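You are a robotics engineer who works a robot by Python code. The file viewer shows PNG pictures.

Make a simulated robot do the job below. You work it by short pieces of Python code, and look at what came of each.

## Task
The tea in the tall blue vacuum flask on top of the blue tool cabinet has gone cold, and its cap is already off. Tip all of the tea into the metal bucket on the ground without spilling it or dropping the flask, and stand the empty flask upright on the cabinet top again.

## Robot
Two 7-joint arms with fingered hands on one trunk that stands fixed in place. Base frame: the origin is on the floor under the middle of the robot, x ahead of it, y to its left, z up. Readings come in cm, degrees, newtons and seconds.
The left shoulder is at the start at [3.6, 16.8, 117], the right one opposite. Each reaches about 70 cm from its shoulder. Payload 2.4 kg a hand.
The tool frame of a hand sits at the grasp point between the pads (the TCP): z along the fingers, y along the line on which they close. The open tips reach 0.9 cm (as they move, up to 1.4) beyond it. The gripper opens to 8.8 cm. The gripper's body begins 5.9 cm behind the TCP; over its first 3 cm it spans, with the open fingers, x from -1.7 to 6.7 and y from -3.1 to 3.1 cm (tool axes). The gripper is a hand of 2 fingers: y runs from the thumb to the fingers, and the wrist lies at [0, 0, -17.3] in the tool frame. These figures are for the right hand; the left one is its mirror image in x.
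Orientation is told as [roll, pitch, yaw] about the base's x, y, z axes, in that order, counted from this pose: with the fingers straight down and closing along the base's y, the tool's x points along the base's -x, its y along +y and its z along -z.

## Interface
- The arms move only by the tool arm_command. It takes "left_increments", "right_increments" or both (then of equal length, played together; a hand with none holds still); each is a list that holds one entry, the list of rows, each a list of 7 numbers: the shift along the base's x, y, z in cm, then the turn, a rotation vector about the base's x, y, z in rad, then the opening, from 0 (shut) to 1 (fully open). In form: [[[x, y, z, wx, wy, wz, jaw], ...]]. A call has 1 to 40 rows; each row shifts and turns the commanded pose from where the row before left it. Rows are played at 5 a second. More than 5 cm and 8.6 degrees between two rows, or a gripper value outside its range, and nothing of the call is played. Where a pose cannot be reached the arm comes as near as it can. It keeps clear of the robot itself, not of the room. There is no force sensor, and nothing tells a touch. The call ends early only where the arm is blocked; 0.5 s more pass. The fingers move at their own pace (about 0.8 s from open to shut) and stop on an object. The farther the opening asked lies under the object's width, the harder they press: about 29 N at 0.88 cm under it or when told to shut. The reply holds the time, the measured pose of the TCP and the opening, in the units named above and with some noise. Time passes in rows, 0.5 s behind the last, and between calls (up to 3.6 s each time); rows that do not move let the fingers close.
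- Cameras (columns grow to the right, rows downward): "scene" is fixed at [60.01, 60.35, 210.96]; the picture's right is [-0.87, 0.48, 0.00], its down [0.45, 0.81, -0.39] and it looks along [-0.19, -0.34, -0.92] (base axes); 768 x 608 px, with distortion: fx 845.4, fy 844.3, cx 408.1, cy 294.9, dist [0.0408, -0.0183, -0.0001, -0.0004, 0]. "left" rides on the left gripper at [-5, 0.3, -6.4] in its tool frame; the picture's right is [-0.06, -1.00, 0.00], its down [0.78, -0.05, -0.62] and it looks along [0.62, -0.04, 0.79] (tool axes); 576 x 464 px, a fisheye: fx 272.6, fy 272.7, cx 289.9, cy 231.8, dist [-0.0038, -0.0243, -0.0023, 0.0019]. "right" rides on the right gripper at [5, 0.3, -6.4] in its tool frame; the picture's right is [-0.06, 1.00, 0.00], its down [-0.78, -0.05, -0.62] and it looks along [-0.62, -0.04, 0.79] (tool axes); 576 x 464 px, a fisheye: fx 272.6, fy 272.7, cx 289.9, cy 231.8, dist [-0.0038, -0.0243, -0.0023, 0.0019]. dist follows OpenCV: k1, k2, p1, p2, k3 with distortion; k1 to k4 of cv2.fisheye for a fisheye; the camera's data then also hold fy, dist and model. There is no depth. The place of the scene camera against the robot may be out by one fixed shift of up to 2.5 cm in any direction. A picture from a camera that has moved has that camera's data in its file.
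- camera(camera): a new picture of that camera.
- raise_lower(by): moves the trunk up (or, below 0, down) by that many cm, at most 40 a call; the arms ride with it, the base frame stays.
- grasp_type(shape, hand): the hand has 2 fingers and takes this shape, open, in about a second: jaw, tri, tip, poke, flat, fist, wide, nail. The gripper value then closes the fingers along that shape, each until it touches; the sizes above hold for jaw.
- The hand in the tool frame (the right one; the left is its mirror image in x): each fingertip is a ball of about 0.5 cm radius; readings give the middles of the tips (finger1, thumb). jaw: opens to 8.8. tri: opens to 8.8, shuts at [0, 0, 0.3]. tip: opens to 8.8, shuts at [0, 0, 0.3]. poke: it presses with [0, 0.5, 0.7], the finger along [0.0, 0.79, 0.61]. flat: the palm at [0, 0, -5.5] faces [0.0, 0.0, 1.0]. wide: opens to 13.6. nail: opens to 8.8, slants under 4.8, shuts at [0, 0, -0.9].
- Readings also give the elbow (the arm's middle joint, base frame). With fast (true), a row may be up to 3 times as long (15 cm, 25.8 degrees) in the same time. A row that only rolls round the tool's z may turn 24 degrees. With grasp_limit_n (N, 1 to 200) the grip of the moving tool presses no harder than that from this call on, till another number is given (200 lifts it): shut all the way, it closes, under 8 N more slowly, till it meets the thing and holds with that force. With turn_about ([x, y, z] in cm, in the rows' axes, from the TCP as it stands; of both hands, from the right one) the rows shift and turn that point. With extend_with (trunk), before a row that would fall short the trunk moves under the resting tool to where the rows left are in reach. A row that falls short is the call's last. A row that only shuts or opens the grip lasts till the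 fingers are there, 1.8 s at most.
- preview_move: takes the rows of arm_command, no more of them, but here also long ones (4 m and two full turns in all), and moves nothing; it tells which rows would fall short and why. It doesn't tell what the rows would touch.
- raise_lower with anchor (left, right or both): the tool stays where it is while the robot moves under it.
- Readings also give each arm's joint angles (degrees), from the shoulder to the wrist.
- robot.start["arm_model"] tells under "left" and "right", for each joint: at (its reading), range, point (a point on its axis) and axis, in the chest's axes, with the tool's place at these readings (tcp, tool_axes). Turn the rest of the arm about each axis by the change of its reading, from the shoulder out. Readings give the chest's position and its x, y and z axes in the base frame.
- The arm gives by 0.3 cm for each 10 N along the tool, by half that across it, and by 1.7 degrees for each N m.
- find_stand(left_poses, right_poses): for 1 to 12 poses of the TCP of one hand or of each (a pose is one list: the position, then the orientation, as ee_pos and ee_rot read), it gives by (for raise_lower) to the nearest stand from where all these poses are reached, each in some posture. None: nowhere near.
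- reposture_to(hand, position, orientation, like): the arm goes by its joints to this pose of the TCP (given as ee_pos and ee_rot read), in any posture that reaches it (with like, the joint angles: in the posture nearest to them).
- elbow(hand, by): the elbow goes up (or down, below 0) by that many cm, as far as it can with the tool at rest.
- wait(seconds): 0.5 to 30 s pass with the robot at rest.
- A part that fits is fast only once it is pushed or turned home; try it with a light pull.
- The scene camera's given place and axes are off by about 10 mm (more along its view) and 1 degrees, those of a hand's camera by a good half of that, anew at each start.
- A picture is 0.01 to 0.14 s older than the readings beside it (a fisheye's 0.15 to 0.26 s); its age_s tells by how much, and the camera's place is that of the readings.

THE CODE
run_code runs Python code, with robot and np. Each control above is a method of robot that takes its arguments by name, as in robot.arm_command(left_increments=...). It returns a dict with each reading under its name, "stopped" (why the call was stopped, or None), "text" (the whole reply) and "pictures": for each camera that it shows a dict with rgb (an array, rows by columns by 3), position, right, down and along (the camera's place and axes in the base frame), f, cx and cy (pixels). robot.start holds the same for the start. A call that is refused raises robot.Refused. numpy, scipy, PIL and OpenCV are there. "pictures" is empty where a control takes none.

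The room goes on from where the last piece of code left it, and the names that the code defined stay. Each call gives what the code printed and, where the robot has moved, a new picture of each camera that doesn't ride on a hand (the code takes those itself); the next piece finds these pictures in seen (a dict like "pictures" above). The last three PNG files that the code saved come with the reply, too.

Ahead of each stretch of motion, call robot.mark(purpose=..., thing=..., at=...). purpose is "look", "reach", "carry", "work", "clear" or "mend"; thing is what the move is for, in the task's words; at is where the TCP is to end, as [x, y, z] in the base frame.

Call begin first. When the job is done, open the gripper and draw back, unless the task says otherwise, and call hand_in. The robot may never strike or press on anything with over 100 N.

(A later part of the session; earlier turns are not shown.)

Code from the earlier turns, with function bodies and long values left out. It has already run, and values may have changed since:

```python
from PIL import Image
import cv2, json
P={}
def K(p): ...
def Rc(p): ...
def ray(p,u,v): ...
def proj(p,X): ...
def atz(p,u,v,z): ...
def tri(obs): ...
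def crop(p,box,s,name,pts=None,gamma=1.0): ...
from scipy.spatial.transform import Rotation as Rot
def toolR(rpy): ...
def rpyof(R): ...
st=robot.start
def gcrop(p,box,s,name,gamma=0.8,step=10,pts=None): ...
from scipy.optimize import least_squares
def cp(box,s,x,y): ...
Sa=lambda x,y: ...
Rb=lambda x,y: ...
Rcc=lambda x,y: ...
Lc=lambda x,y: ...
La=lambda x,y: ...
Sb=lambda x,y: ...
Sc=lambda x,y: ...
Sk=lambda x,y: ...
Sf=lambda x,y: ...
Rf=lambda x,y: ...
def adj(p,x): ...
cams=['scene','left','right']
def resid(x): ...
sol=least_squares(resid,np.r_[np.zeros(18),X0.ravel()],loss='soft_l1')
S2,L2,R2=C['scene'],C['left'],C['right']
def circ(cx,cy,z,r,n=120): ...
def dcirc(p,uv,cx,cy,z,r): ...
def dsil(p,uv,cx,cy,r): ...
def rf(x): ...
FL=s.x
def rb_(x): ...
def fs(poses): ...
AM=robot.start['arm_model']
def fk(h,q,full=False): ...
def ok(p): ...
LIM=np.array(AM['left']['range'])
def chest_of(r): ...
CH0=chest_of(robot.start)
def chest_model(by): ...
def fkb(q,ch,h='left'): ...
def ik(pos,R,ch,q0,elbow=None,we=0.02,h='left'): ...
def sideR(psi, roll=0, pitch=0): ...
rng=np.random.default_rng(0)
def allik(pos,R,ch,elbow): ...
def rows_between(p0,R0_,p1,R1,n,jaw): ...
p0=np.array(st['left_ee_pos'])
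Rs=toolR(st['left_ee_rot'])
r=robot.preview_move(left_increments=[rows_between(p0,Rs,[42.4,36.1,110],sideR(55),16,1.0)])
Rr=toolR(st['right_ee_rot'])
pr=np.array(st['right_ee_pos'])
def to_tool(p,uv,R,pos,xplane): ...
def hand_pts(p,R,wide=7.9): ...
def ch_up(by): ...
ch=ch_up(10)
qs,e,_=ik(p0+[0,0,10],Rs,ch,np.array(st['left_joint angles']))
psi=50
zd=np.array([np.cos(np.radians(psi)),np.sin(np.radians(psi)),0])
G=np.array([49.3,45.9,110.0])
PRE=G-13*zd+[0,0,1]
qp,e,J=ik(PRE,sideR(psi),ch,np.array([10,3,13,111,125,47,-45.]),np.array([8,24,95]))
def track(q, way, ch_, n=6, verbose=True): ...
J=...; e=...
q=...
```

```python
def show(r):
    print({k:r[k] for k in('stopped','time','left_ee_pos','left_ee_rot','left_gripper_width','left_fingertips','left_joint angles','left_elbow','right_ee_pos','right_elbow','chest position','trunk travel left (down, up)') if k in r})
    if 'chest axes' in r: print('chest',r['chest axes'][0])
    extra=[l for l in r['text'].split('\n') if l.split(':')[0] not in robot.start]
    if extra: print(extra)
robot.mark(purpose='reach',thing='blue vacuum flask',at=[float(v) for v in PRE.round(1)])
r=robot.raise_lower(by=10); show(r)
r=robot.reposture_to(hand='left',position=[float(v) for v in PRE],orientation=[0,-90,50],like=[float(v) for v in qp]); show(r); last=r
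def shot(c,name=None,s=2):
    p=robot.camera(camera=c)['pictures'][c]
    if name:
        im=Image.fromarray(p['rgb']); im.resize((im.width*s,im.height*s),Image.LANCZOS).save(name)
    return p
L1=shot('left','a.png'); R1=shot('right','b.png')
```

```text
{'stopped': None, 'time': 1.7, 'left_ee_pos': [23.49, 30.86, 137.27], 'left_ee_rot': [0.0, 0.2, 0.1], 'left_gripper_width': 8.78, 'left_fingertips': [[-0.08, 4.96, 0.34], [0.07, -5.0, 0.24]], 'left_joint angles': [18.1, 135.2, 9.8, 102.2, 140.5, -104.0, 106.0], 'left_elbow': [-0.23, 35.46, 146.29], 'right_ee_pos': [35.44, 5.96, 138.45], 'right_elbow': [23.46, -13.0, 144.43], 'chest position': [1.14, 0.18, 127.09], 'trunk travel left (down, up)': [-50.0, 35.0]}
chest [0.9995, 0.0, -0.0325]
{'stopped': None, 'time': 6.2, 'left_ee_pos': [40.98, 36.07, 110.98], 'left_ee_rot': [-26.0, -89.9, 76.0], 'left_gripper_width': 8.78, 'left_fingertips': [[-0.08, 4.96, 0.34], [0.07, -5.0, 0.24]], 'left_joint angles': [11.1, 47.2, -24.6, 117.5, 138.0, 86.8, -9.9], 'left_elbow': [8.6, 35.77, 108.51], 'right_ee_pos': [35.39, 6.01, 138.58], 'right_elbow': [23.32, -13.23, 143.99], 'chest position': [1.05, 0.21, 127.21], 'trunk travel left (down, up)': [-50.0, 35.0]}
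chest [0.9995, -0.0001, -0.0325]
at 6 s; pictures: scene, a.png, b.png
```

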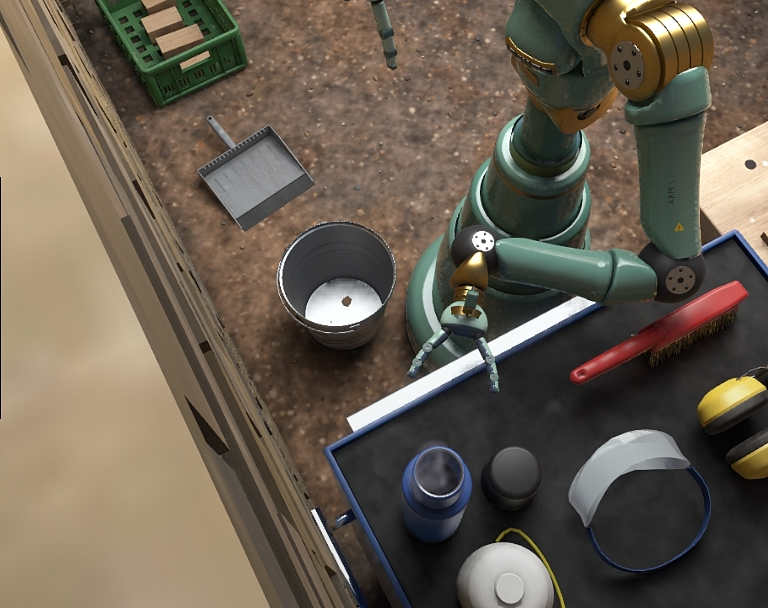

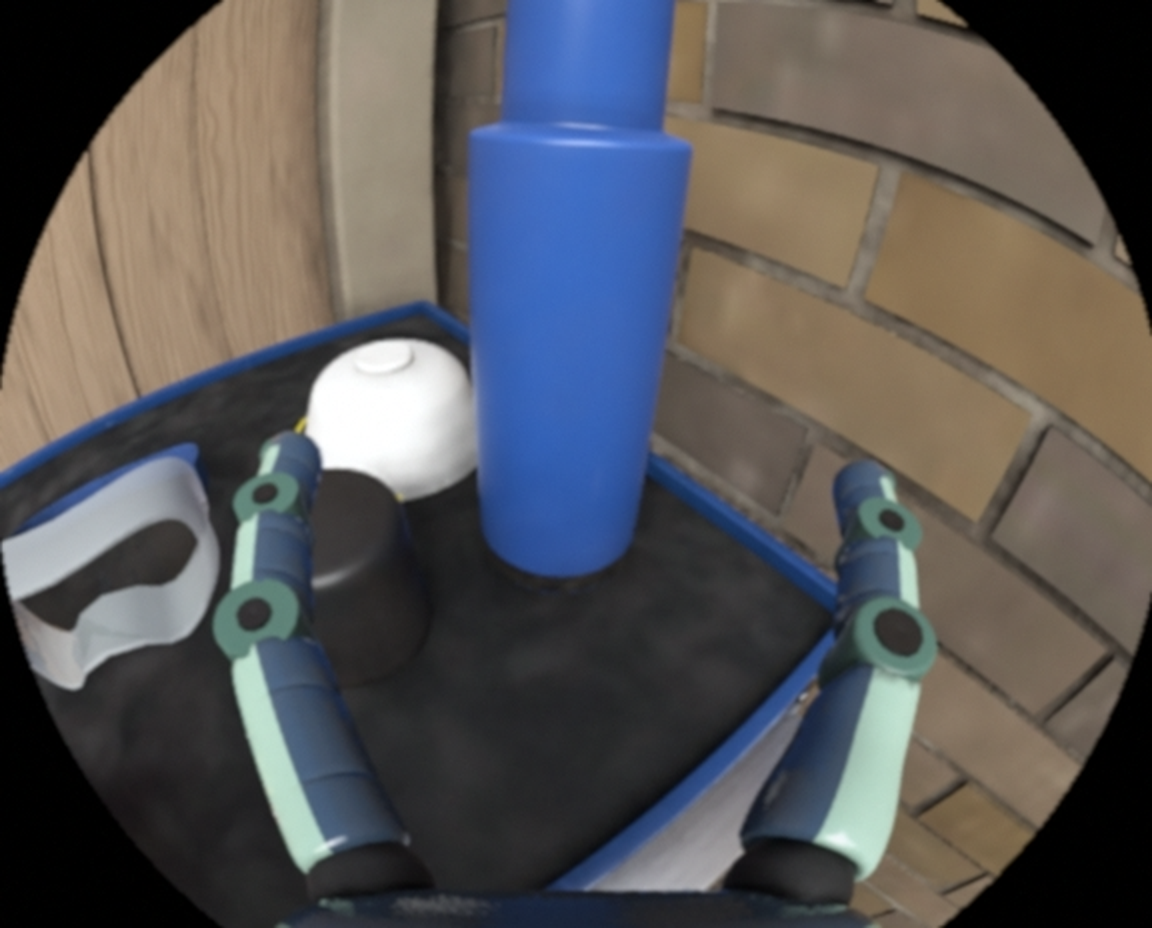

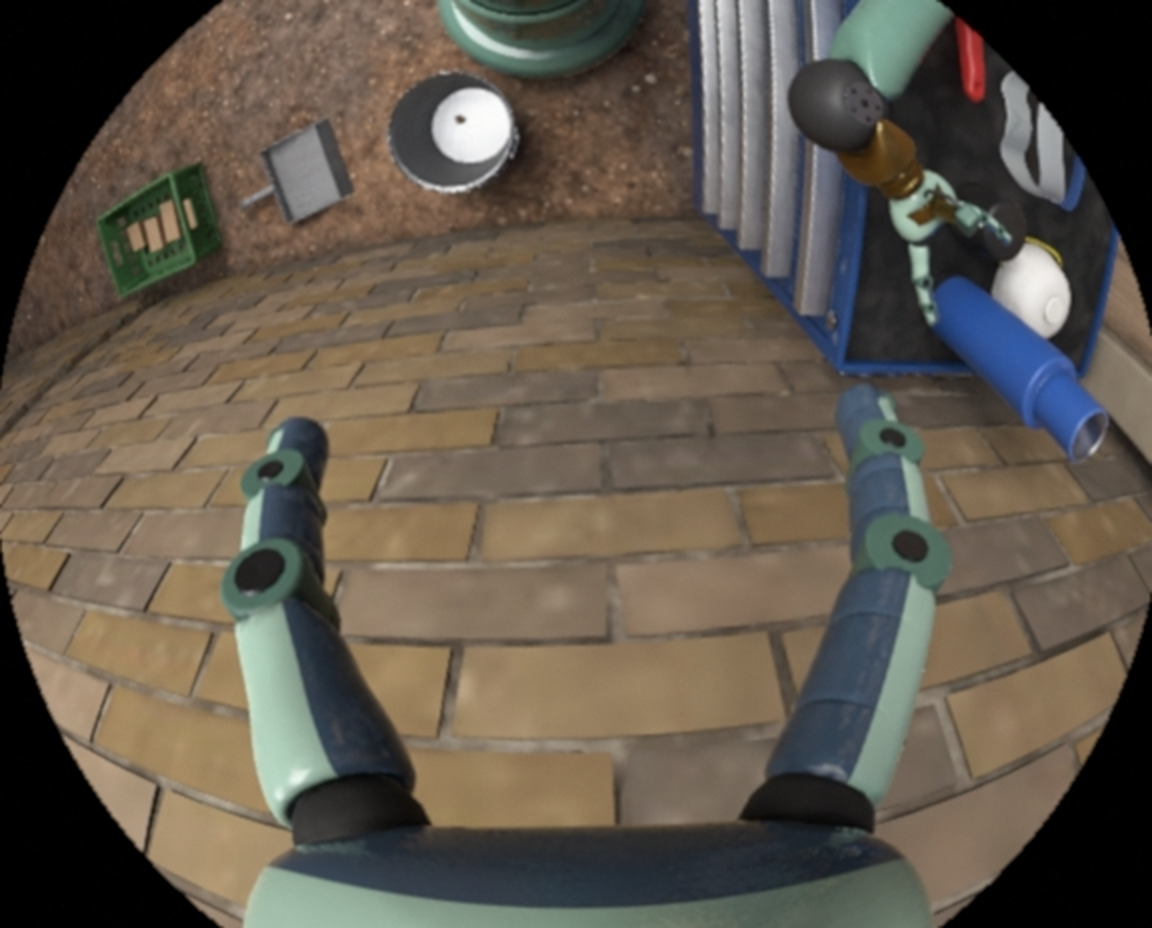

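```python
def corr_cam(h,p,x=None):
    # carry the mount correction (found at the start pose) over to a new picture
    i=cams.index(h); x=sol.x[6*i:6*i+6] if x is None else x
    M=Rc(p).T@Rc(P[h]); return adj(p,np.r_[M@x[:3],M@x[3:]])
L1c=corr_cam('left',L1); R1c=corr_cam('right',R1)
def edges_blue(p,rows,u0,u1):
    a=p['rgb'].astype(float); b=a[...,2]-a[...,0]; out=[]
    for v in rows:
        s=b[v,u0:u1]; i=np.where(s>45)[0]
        l,r_=i[0],i[-1]
        def sub(k,sg):
            hi=s[k+3*sg]; lo=s[k-4*sg]; th=(hi+lo)/2
            seg=[k-4*sg+j*sg for j in range(8)]
            for j0,j1 in zip(seg[:-1],seg[1:]):
                if s[j0]<th<=s[j1]: return j0+sg*(th-s[j0])/(s[j1]-s[j0])
        out.append((v,u0+sub(l,1),u0+sub(r_,-1)))
    return out
Eb=edges_blue(L1,[85,100,120,140,215,245,255],222,356) if False else None
Eb=edges_blue(L1,[85,100,120,140],222,360)+edges_blue(L1,[250,258],230,330); En=edges_blue(L1,[15,30,45],240,350)
def cyl_from(p,E):
    for v,ul,ur in E:
        dl=ray(p,ul,v); dr=ray(p,ur,v); al=np.arctan2(dl[1],dl[0]); ar=np.arctan2(dr[1],dr[0])
        print(v,round(ul,1),round(ur,1),'bearing %.2f half %.2f  r/d %.4f'%(np.degrees(al+ar)/2,np.degrees(al-ar)/2,np.sin((al-ar)/2)))
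cyl_from(L1c,Eb); cyl_from(L1c,En); print(L1c['position'])
d=FL[:2]-L1c['position'][:2]; print('model bearing',np.degrees(np.arctan2(d[1],d[0])),'dist',np.linalg.norm(d))
m=np.r_[circ(49.3,45.9,96.5,3.8,40),circ(49.3,45.9,115.3,3.8,40),circ(49.3,45.9,121,2.7,40)]
gcrop(L1c,(200,0,400,320),4,'a.png',pts=proj(L1c,m)); gcrop(R1c,(430,90,576,250),7,'b.png',pts=proj(R1c,m))
S1=seen['scene']; gcrop(S1,(390,290,590,560),4,'c.png')
CH1=chest_of(last); q1=np.array(last['left_joint angles'])
print(fkb(q1,CH1)[0])
q=q1.copy()
for t in np.linspace(0,1,6):
    q,e,J=ik(PRE+(G-PRE)*t,sideR(50),CH1,q); print(q.round(0),J[3].round(1),'to brush edge %.1f'%np.hypot(J[3][1]-39.5,J[3][2]-103))
```

```text
85 234.0 344.1 bearing 49.40 half 11.11  r/d 0.1927
100 233.8 342.1 bearing 49.42 half 11.12  r/d 0.1929
120 234.1 339.7 bearing 49.39 half 11.13  r/d 0.1931
140 234.3 336.5 bearing 49.45 half 11.12  r/d 0.1929
250 239.5 319.2 bearing 49.45 half 11.24  r/d 0.1950
258 240.2 317.6 bearing 49.46 half 11.22  r/d 0.1946
15 253.0 335.4 bearing 49.34 half 7.92  r/d 0.1377
30 251.8 334.0 bearing 49.37 half 7.95  r/d 0.1383
45 251.1 332.5 bearing 49.38 half 7.93  r/d 0.1380
[ 36.77047639  31.39852999 116.43557137]
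model bearing 49.30326724037454 dist 19.174243563538965
[ 40.63409313  35.84611579 111.1597617 ]
[ 12.  47. -25. 117. 138.  86. -10.] [  8.5  35.8 108.6] to brush edge 6.7
[ 14.  48. -24. 111. 140.  82.  -8.] [  9.2  36.  109.1] to brush edge 7.0
[ 16.  48. -23. 105. 141.  77.  -7.] [  9.9  36.1 109.5] to brush edge 7.3
[ 19.  48. -23.  99. 142.  72.  -6.] [ 10.9  36.1 109.9] to brush edge 7.6
[ 23.  47. -24.  92. 142.  67.  -4.] [ 12.   35.9 110.2] to brush edge 8.0
[ 27.  46. -24.  84. 142.  62.  -3.] [ 13.3  35.6 110.6] to brush edge 8.5
at 6 s; pictures: a.png, b.png, c.png
```

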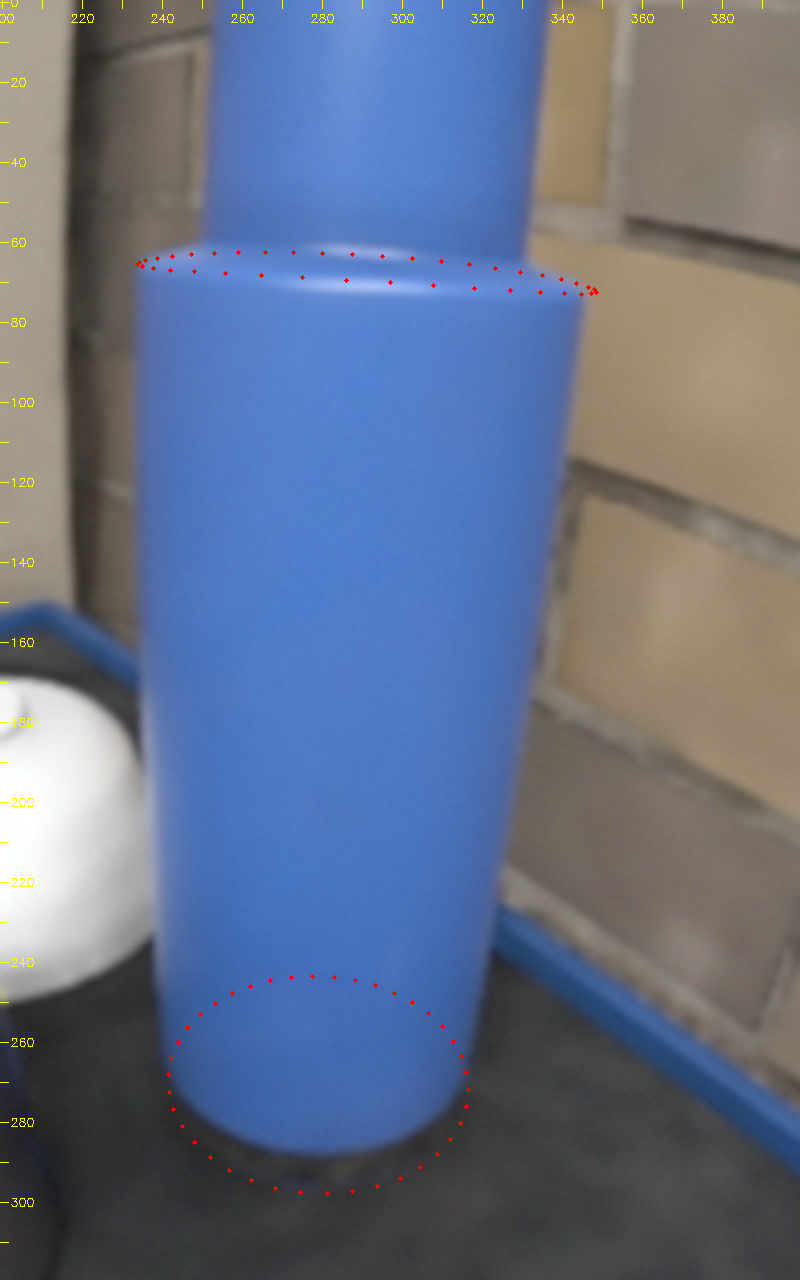

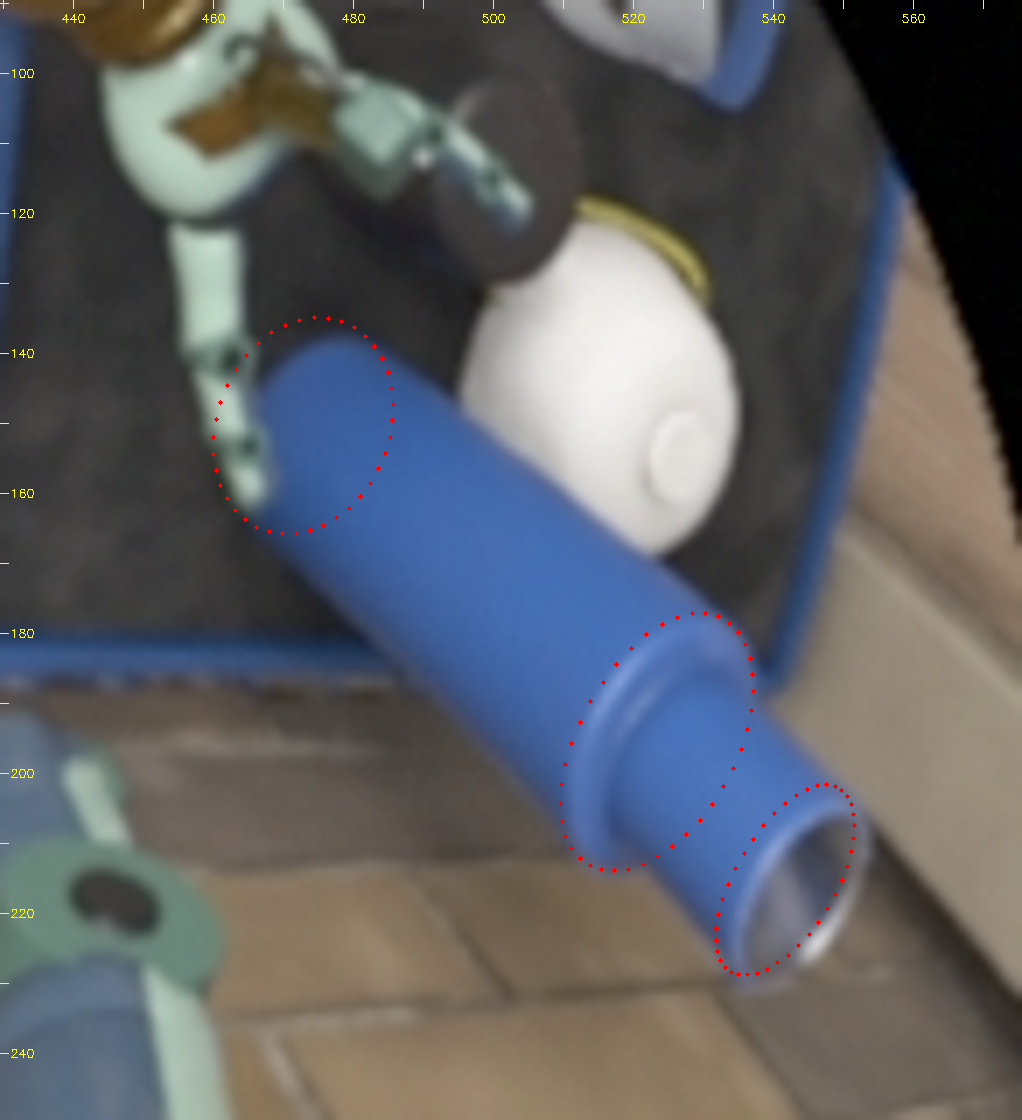

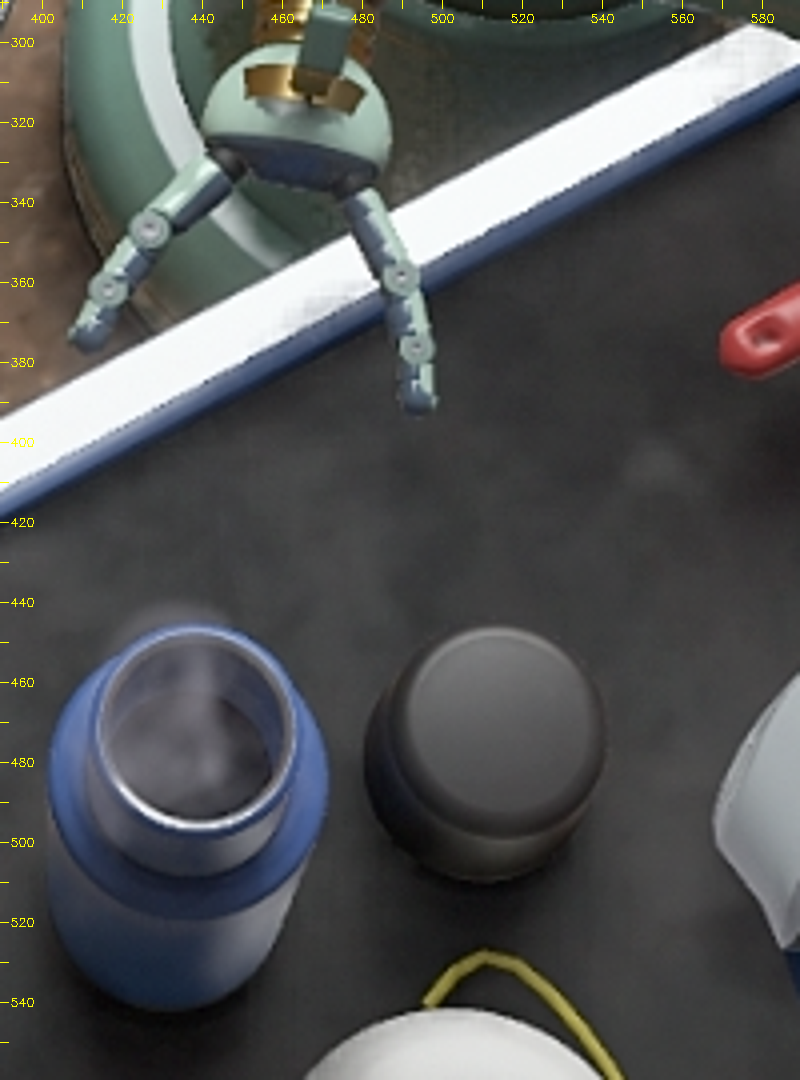

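```python
def chm(by):
    # by counted from the start stand
    th=np.radians(np.interp(by,[-40,0,10],[19.8,3.8,1.86])); Rm=Rot.from_rotvec([0,th,0]).as_matrix()
    sh=np.array([np.interp(by,[-40,0,10],[11.2,3.6,2.8]),16.9,117.1+by]); return sh-Rm@np.array([1.7,16.6,0]),Rm
def sim(q):
    q=track(q,[[*PRE,50,0],[*G,50,0],[49,45.5,114,50,0],[47,33,114,40,0],[46,20,112,25,0],[46,8,105,5,0],[45,-3,98,-20,0],[44,-10,93,-40,0]],CH1)
    for by in(0,-10,-20,-30,-40):
        q,e,J=ik(np.array([44,-10,93+by-10.]),sideR(-40),chm(by),q); print(by,q.round(0),round(e,2),J[3].round(0))
    q=track(q,[[44,-10,43,-40,0],[44,-11.5,41,-45,30],[44,-11.5,37,-45,60],[44,-11.5,37,-45,90],[42,-14,42,-45,120],[40,-16,44,-45,140]],chm(-40))
sim(q1.copy())
print('--- elbow 6 lower')
q,e,J=ik(PRE,sideR(50),CH1,q1,np.array([7,26,101.5]),0.05); print(q.round(0),J[3]); sim(q)
```

```text
[ 49.3  45.9 110.   50.    0. ] [ 27.  46. -24.  84. 142.  62.  -3.] err 0.00 el [ 13.  36. 111.]
[ 49.   45.5 114.   50.    0. ] [ 28.  49. -23.  90. 148.  65. -10.] err 0.00 el [ 13.  37. 112.]
[ 47.  33. 114.  40.   0.] [ 24.  44. -29. 111. 144.  77. -15.] err 0.00 el [ 13.  35. 109.]
[ 46.  20. 112.  25.   0.] [ 24.  34. -41. 117. 136.  76. -19.] err 0.00 el [ 13.  30. 106.]
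[ 46.   8. 105.   5.   0.] [ 23.  25. -54. 106. 126.  61.  -9.] err 0.00 el [ 13.  26. 104.]
[ 45.  -3.  98. -20.   0.] [ 26.  18. -65.  87. 111.  39.  12.] err 0.00 el [ 15.  23. 104.]
[ 44. -10.  93. -40.   0.] [ 37.  11. -82.  65.  83.  32.  52.] err 0.00 el [ 19.  19. 105.]
0 [ 37.  12. -81.  67.  84.  31.  49.] 0.0 [19. 20. 95.]
-10 [ 37.  13. -79.  72.  85.  31.  44.] 0.0 [19. 21. 84.]
-20 [ 38.  15. -77.  76.  86.  31.  39.] 0.0 [20. 21. 73.]
-30 [ 38.  16. -76.  80.  86.  31.  35.] 0.0 [20. 22. 63.]
-40 [ 39.  17. -75.  84.  86.  31.  32.] 0.0 [21. 22. 52.]
[ 44.  -11.5  41.  -45.   30. ] [ 43.  14. -79.  75.  76.  31.  16.] err 0.00 el [22. 21. 53.]
[ 44.  -11.5  37.  -45.   60. ] [ 43.   8. -83.  59.  65.  38.   1.] err 0.00 el [22. 18. 52.]
[ 44.  -11.5  37.  -45.   90. ] [ 41.   8. -79.  59.  60.  36. -27.] err 0.00 el [22. 18. 52.]
[ 42. -14.  42. -45. 120.] [ 29.   8. -62.  78.  58.  20. -74.] err 0.00 el [17. 18. 51.]
[ 40. -16.  44. -45. 140.] [ 20.   2. -54.  84.  50.  11. -97.] err 0.00 el [13. 16. 50.]
--- elbow 6 lower
[  4.  20.  -1. 117. 127.  64. -31.] [  6.66306345  25.88895795 101.86266414]
[ 49.3  45.9 110.   50.    0. ] [ 22.  27.   2.  84. 131.  47. -22.] err 0.00 el [ 14.  29. 106.]
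[ 49.   45.5 114.   50.    0. ] [ 24.  29.   2.  90. 138.  52. -30.] err 0.00 el [ 14.  30. 106.]
[ 47.  33. 114.  40.   0.] [ 16.  22.  -6. 111. 136.  61. -36.] err 0.00 el [ 11.  27. 103.]
[ 46.  20. 112.  25.   0.] [ 11.  15. -20. 117. 130.  59. -36.] err 0.00 el [ 10.  23. 102.]
[ 46.   8. 105.   5.   0.] [  8.  10. -32. 106. 121.  43. -24.] err 0.00 el [  8.  20. 101.]
[ 45.  -3.  98. -20.   0.] [ 11.   7. -41.  87. 101.  20.   1.] err 0.00 el [  9.  18. 101.]
[ 44. -10.  93. -40.   0.] [ 31.  10. -71.  65.  70.  25.  55.] err 0.00 el [ 17.  19. 104.]
0 [ 31.  10. -69.  67.  71.  25.  52.] 0.0 [17. 19. 93.]
-10 [ 30.  11. -66.  72.  71.  23.  47.] 0.0 [17. 20. 83.]
-20 [ 30.  12. -64.  76.  72.  22.  43.] 0.0 [17. 20. 72.]
-30 [ 30.  13. -62.  80.  72.  22.  39.] 0.0 [17. 20. 61.]
-40 [ 30.  13. -61.  84.  71.  21.  36.] 0.0 [17. 21. 51.]
[ 44.  -11.5  41.  -45.   30. ] [ 35.  12. -67.  75.  58.  23.  24.] err 0.00 el [19. 20. 51.]
[ 44.  -11.5  37.  -45.   60. ] [ 37.   7. -70.  59.  46.  32.   8.] err 0.00 el [20. 18. 51.]
[ 44.  -11.5  37.  -45.   90. ] [ 34.   6. -64.  59.  38.  30. -18.] err 0.00 el [19. 17. 51.]
[ 42. -14.  42. -45. 120.] [ 23.   3. -51.  78.  26.  14. -51.] err 0.00 el [14. 16. 50.]
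[ 40. -16.  44. -45. 140.] [ 16.  -1. -47.  84.  14.   8. -68.] err 0.00 el [11. 14. 50.]
at 6 s; pictures: none, as the robot has not moved
```

```python
def cur(r):
    return np.array(r['left_ee_pos']),toolR(r['left_ee_rot'])
def smooth(n):
    t=np.linspace(0,1,n+1); return 0.5-0.5*np.cos(np.pi*t)
def rows_of(poses,jaws):
    out=[]
    for (p0,Ra),(p1,Rb_),j in zip(poses[:-1],poses[1:],jaws):
        out.append([*map(float,p1-p0),*map(float,Rot.from_matrix(Rb_@Ra.T).as_rotvec()),float(j)])
    return out
# worst-case elbow clearance to the brush over all elbow places on the way in
for pos in(PRE,(PRE+G)/2,G):
    best=99
    for a in np.radians(np.arange(10,100,10)):
        q,e,J=ik(pos,sideR(50),CH1,q1,np.array([12,22+25*np.sin(a),119-25*np.cos(a)]),0.05); best=min(best,np.hypot(J[3][1]-39.5,J[3][2]-103))
    print(pos.round(1),round(best,1))
G=np.array([49.3,45.95,110.0])-0.2*zd
robot.mark(purpose='reach',thing='blue vacuum flask',at=[float(v) for v in G.round(1)])
r=robot.grasp_type(shape='wide',hand='left'); show(r)
poses=[(PRE+(G-PRE)*s,sideR(50)) for s in smooth(8)]
r=robot.arm_command(left_increments=[rows_of(poses,[1]*8)]); show(r); last=r; CMD=(G.copy(),sideR(50))
L2p=shot('left','a.png'); R2p=shot('right')
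```

```text
[ 40.9  35.9 111. ] 6.8
[ 45.1  40.9 110.5] 7.1
[ 49.3  45.9 110. ] 8.1
{'stopped': None, 'time': 7.1, 'left_ee_pos': [40.98, 36.06, 110.98], 'left_ee_rot': [-23.0, -89.9, 72.9], 'left_gripper_width': 13.61, 'left_fingertips': [[-0.01, 7.17, -1.11], [-0.05, -7.32, -1.36]], 'left_joint angles': [11.1, 47.2, -24.6, 117.5, 138.0, 86.8, -9.9], 'left_elbow': [8.6, 35.77, 108.51], 'right_ee_pos': [35.39, 6.01, 138.58], 'right_elbow': [23.32, -13.23, 143.99], 'chest position': [1.05, 0.21, 127.21], 'trunk travel left (down, up)': [-50.0, 35.0]}
chest [0.9995, 0.0, -0.0325]
{'stopped': None, 'time': 9.0, 'left_ee_pos': [49.11, 45.72, 109.94], 'left_ee_rot': [-16.4, -89.9, 66.4], 'left_gripper_width': 13.62, 'left_fingertips': [[-0.01, 7.17, -1.11], [-0.05, -7.32, -1.36]], 'left_joint angles': [25.0, 46.4, -22.7, 85.9, 142.0, 62.3, -4.0], 'left_elbow': [12.57, 35.56, 110.12], 'right_ee_pos': [35.4, 6.01, 138.59], 'right_elbow': [23.46, -13.21, 144.57], 'chest position': [1.1, 0.23, 127.21], 'trunk travel left (down, up)': [-50.0, 35.0]}
chest [0.9995, -0.0001, -0.0329]
["left joints allow a turn about the tool's z of: [190.0, -280.0]"]
at 9 s; pictures: scene, a.png
```

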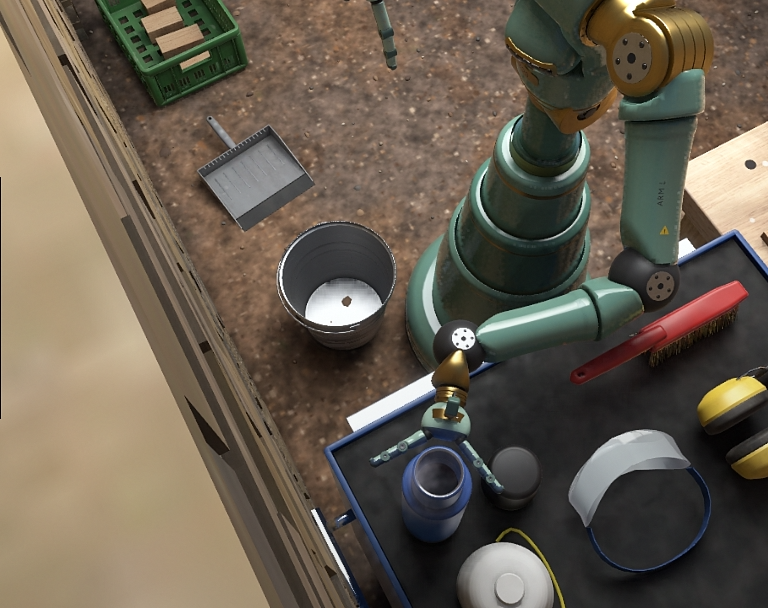

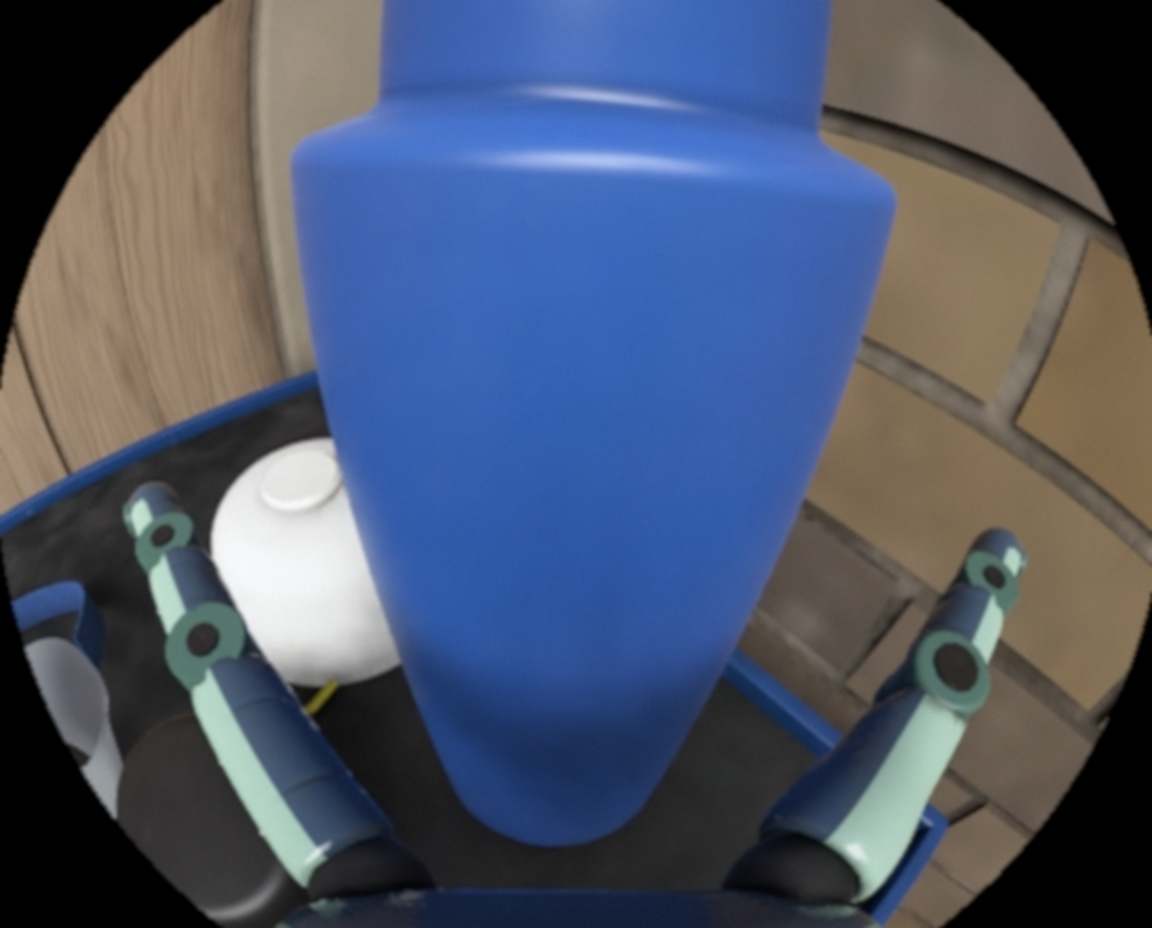

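```python
def edge_pts(p,rows,uc=290):
    a=cv2.GaussianBlur(p['rgb'].astype(float),(0,0),0.7); b=(a[...,2]-a[...,0])/(a.sum(2)+30)*3; out=[]
    for v in rows:
        s=b[v]; e=[]
        for sg in(-1,1):
            k=uc
            while 5<k<570 and s[k]>0.3: k+=sg
            hi=s[k-4*sg]; lo=s[k+3*sg]; th=(hi+lo)/2; seg=[k-4*sg+j*sg for j in range(8)]; x=None
            for j0,j1 in zip(seg[:-1],seg[1:]):
                if s[j0]>=th>s[j1]: x=j0+sg*(s[j0]-th)/(s[j0]-s[j1]); break
            e.append(x)
        if None not in e: out.append((v,*e))
    return out
L2c=corr_cam('left',L2p)
E2=edge_pts(L2p,[120,140,160,205,280,300,360,380]); cyl_from(L2c,E2); print(L2c['position'])
E1=edge_pts(L1,[85,100,120,140,250]); cyl_from(L1c,E1)
def fit2():
    def f(x):
        r=[]
        for p,E in((L1c,E1),(L2c,E2)):
            for v,ul,ur in E:
                for u in(ul,ur): r.append(dsil(p,(u,v),*x))
        return r
    s=least_squares(f,[49.3,45.9,3.7]); return s.x,np.round(s.fun,1)
x,res=fit2(); print(x,res)
p,R=cur(last); print('flask in tool',(R.T@(np.r_[x[:2],p[2]]-p)).round(2))
for n,uv in dict(f_dip=(81,268),f_pip=(101,319),t_dip=(497,288.5),t_pip=(478,333)).items(): print(n,to_tool(L2c,uv,R,p,-0.85))
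print('cam in tool',R.T@(L2c['position']-p))
gcrop(seen['scene'],(360,390,540,560),6,'b.png')
```

```text
120 148.4 443.3 bearing 47.87 half 30.70  r/d 0.5106
140 151.1 438.3 bearing 47.85 half 30.73  r/d 0.5110
160 154.2 432.8 bearing 47.83 half 30.76  r/d 0.5114
205 160.9 417.7 bearing 48.15 half 30.99  r/d 0.5149
280 184.3 387.9 bearing 47.70 half 30.62  r/d 0.5094
300 190.7 378.7 bearing 47.68 half 30.64  r/d 0.5097
360 210.2 347.9 bearing 48.22 half 31.32  r/d 0.5199
380 218.4 336.2 bearing 48.44 half 31.50  r/d 0.5226
[ 44.96026273  41.16780026 115.23605241]
85 233.4 343.9 bearing 49.48 half 11.15  r/d 0.1934
100 233.5 342.0 bearing 49.47 half 11.14  r/d 0.1932
120 233.8 340.2 bearing 49.37 half 11.23  r/d 0.1947
140 233.9 336.7 bearing 49.47 half 11.18  r/d 0.1939
250 238.3 320.5 bearing 49.45 half 11.61  r/d 0.2012
[50.17189082 46.96372207  4.0044679 ] [ 0.5 -1.3  0.4 -1.3  0.4 -0.5  0.6 -1.2  2.4  0.8 -1.3 -0.2 -1.3  0.
 -1.2  0.2  0.6 -0.1 -2.1  0.1 -2.1  0.3  2.   0.8  3.3  0.6]
flask in tool [-0.   -0.01  1.64]
f_dip [-0.85  5.36 -2.42]
f_pip [-0.85  3.92 -3.75]
t_dip [-0.85 -5.76 -2.64]
t_pip [-0.85 -4.27 -3.89]
cam in tool [-5.28586417  0.25017832 -6.16344577]
at 9 s; pictures: b.png
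```

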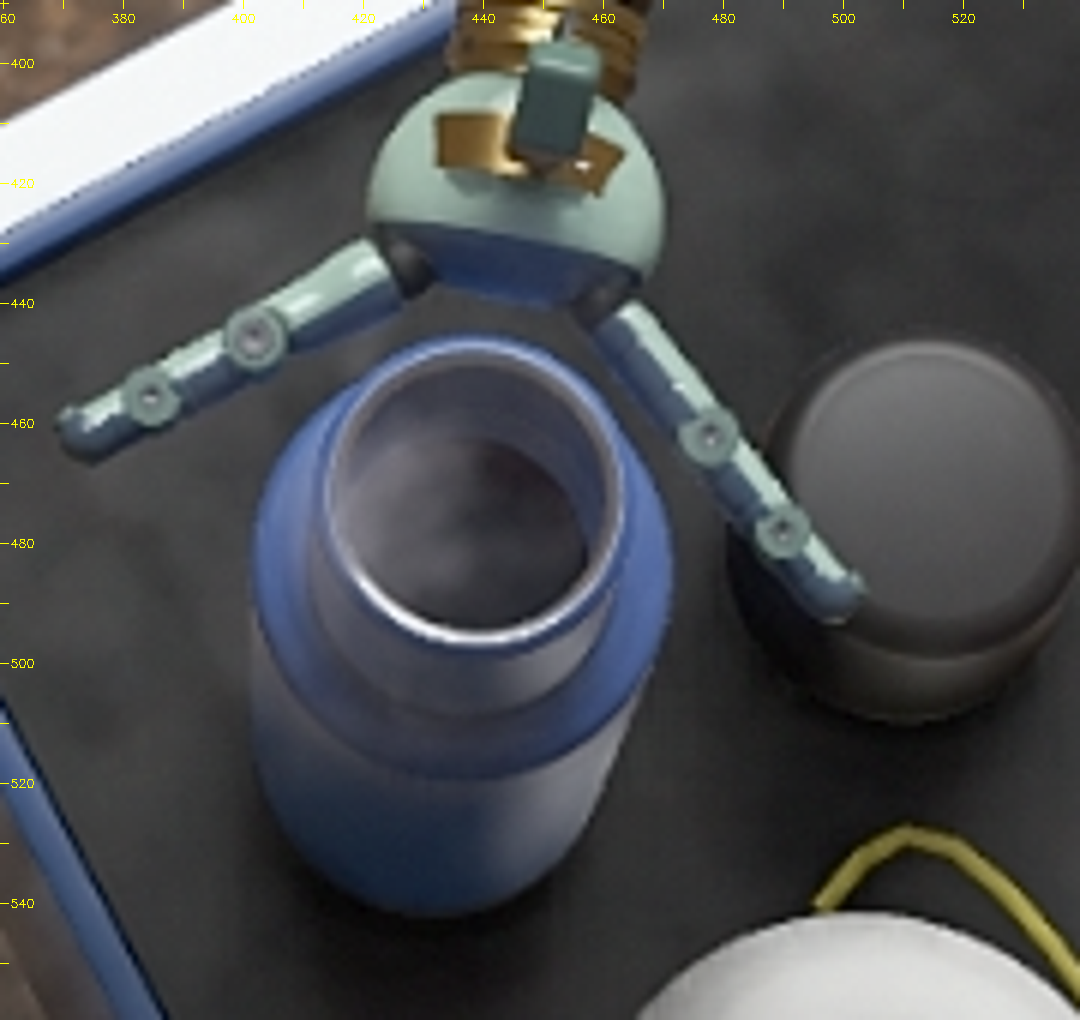

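```python
rr=robot.camera(camera='left'); L2p=rr['pictures']['left']; print(rr['text']); print(L2p['position'],L2p['age_s'])
L2c=corr_cam('left',L2p)
E2=edge_pts(L2p,[120,140,160,280,300]); cyl_from(L2c,E2); print(L2c['position'])
E1=E1[:4]
x,res=fit2(); print(x,res)
print('flask in tool',(R.T@(np.r_[x[:2],p[2]]-p)).round(2))
S3=shot('scene'); S3c=adj(S3,sol.x[:6])
tips=[p+R@np.array(t) for t in last['left_fingertips']]
m=np.r_[circ(49.3,45.9,115.3,3.73,40),circ(49.3,45.9,96.8,3.73,40),circ(49.3,45.9,121,2.65,40),tips,[p]]
gcrop(S3c,(360,390,540,560),6,'b.png',pts=proj(S3c,m))
R2p=shot('right'); R2c=corr_cam('right',R2p); gcrop(R2c,(430,90,576,250),7,'c.png',pts=proj(R2c,m))
```

```text
taken
[ 44.9   41.   114.95] 0.252
120 148.4 443.3 bearing 47.87 half 30.71  r/d 0.5106
140 151.1 438.3 bearing 47.85 half 30.73  r/d 0.5110
160 154.2 432.9 bearing 47.84 half 30.76  r/d 0.5115
280 184.3 387.8 bearing 47.71 half 30.62  r/d 0.5094
300 190.7 378.8 bearing 47.68 half 30.65  r/d 0.5098
[ 44.96026273  41.16780026 115.23605241]
[50.17450972 46.9400267   3.97166689] [ 1.1 -1.2  1.  -1.2  1.  -0.4  1.2 -1.  -0.1  0.1 -0.1  0.3 -0.   0.4
 -1.   0.4 -0.9  0.6]
flask in tool [-0.   -0.03  1.62]
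at 9 s; pictures: b.png, c.png
```

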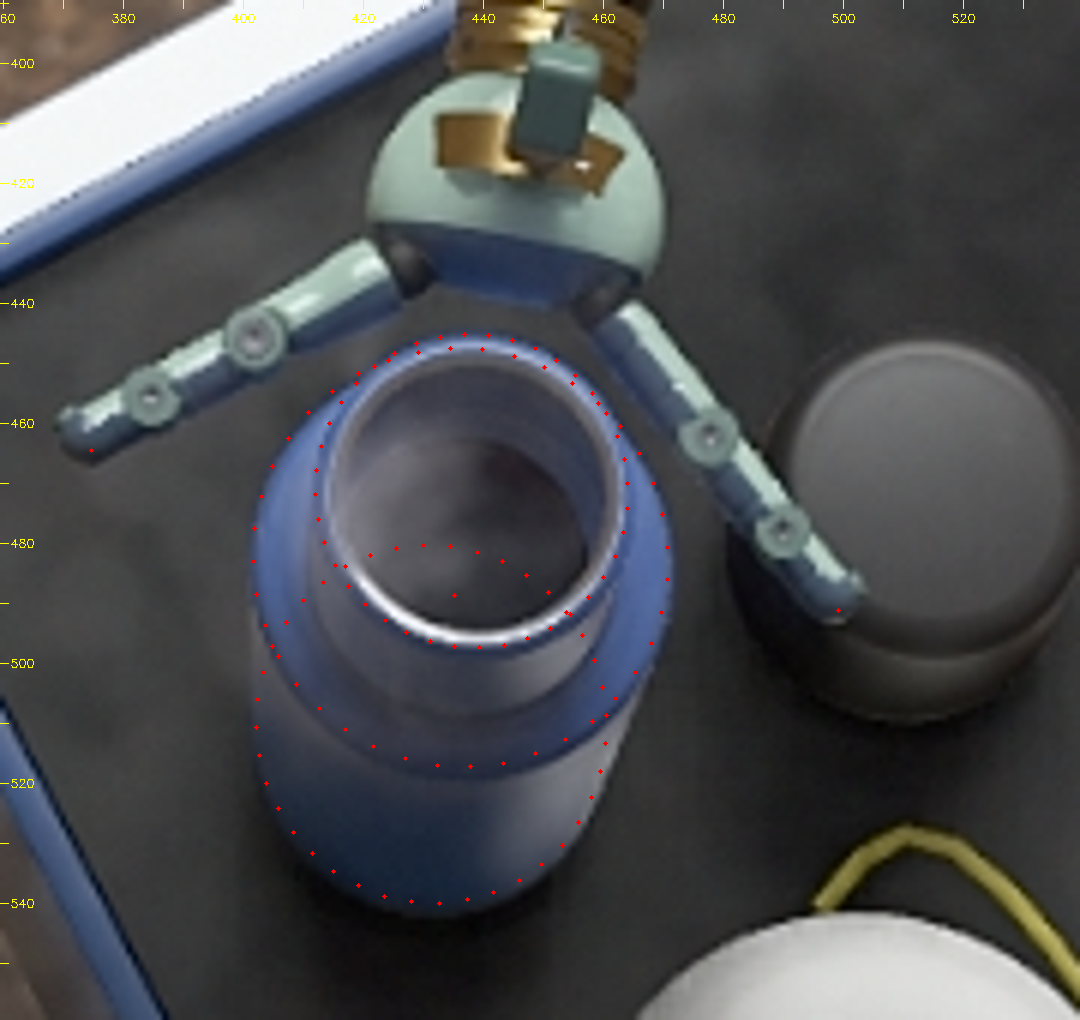

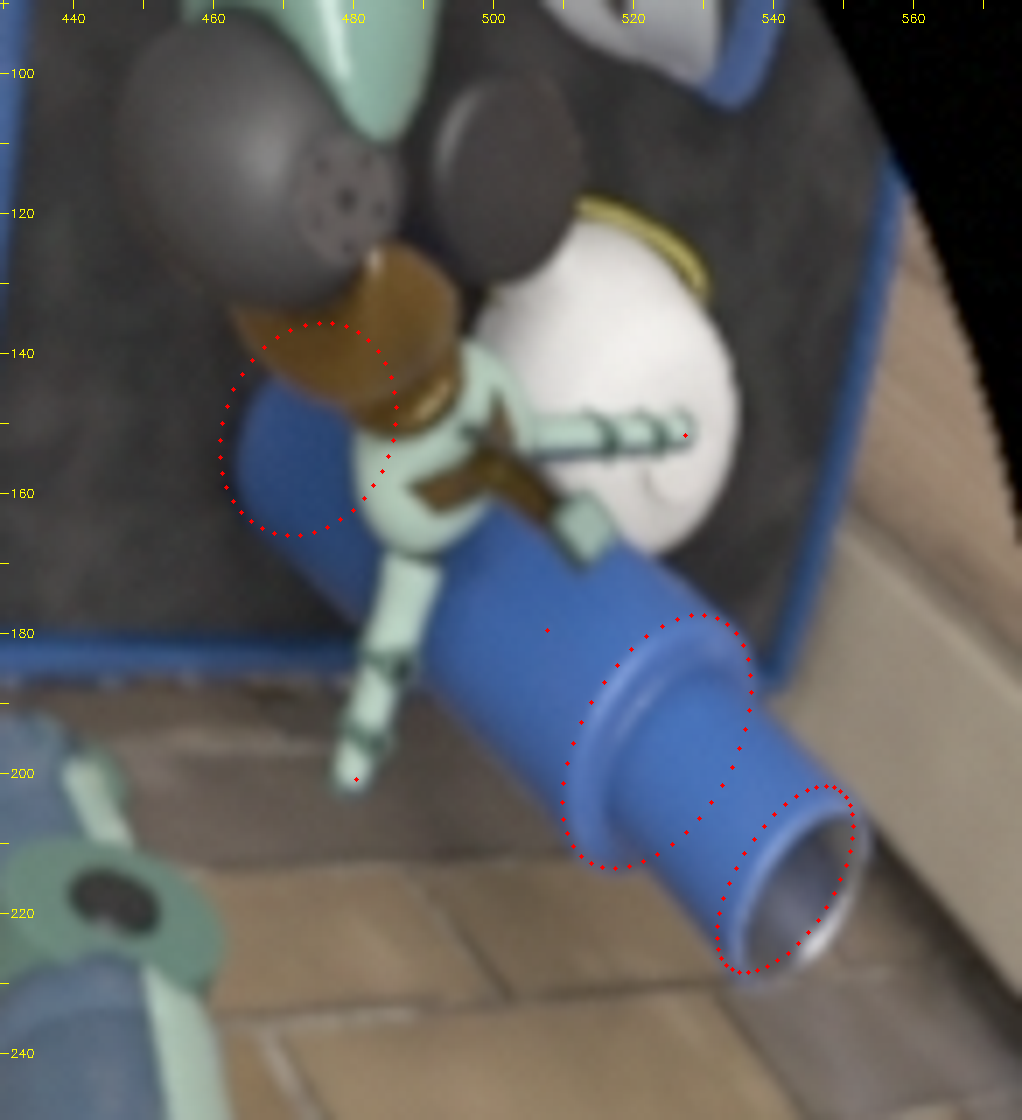

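```python
Z=[0.0]*6
r=robot.arm_command(left_increments=[[Z+[0.75],Z+[0.6],Z+[0.52],Z+[0.0],Z+[0.0]]]); show(r); last=r
L3=shot('left','a.png'); L3c=corr_cam('left',L3)
p,R=cur(last)
def flask_in_tool(pic,rows=(110,125,140,160,180),rad=3.73):
    # axis of the flask in the tool frame from its two outline edges (camera taken as fixed on the hand)
    pc=corr_cam('left',pic); M=np.array([[-0.0625,-0.998,0.0016],[0.7853,-0.0482,-0.6172],[0.6159,-0.0399,0.7868]])
    Rt=Rc(pic).T@M; E=edge_pts(pic,rows); o=np.array([-5.286,0.25,-6.163])
    D=[Rt.T@ray(pc,u,v) for v,ul,ur in E for u in(ul,ur)]
    def f(x):
        a=np.array([1,x[2],x[3]]); a/=np.linalg.norm(a); c=np.array([0,x[0],x[1]])
        return [abs(np.cross(a,d)@(c-o))/np.linalg.norm(np.cross(a,d))-rad for d in D]
    s=least_squares(f,[0,0.5,0,0]); return dict(y=round(s.x[0],2),z=round(s.x[1],2),tilt_y=round(np.degrees(s.x[2]),1),tilt_z=round(np.degrees(s.x[3]),1),res=round(np.abs(s.fun).max(),3))
print(flask_in_tool(L2p,(120,140,160,280,300)),flask_in_tool(L3))
S3=shot('scene'); gcrop(S3,(360,390,540,560),6,'b.png')
```

```text
{'stopped': None, 'time': 11.7, 'left_ee_pos': [49.07, 45.7, 109.96], 'left_ee_rot': [-21.2, -90.0, 71.1], 'left_gripper_width': 6.61, 'left_fingertips': [[0.07, 3.94, 0.41], [0.03, -3.73, 0.34]], 'left_joint angles': [25.0, 46.4, -22.7, 86.0, 142.0, 62.4, -4.0], 'left_elbow': [12.94, 35.73, 110.59], 'right_ee_pos': [35.4, 6.0, 138.58], 'right_elbow': [23.57, -13.23, 144.21], 'chest position': [1.07, 0.23, 127.21], 'trunk travel left (down, up)': [-50.0, 35.0]}
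chest [0.9995, -0.0001, -0.0326]
["left joints allow a turn about the tool's z of: [190.0, -280.0]"]
{'y': np.float64(-0.03), 'z': np.float64(1.16), 'tilt_y': np.float64(-0.3), 'tilt_z': np.float64(0.4), 'res': np.float64(0.005)} {'y': np.float64(-0.01), 'z': np.float64(0.66), 'tilt_y': np.float64(0.1), 'tilt_z': np.float64(0.1), 'res': np.float64(0.005)}
at 12 s; pictures: scene, a.png, b.png
```

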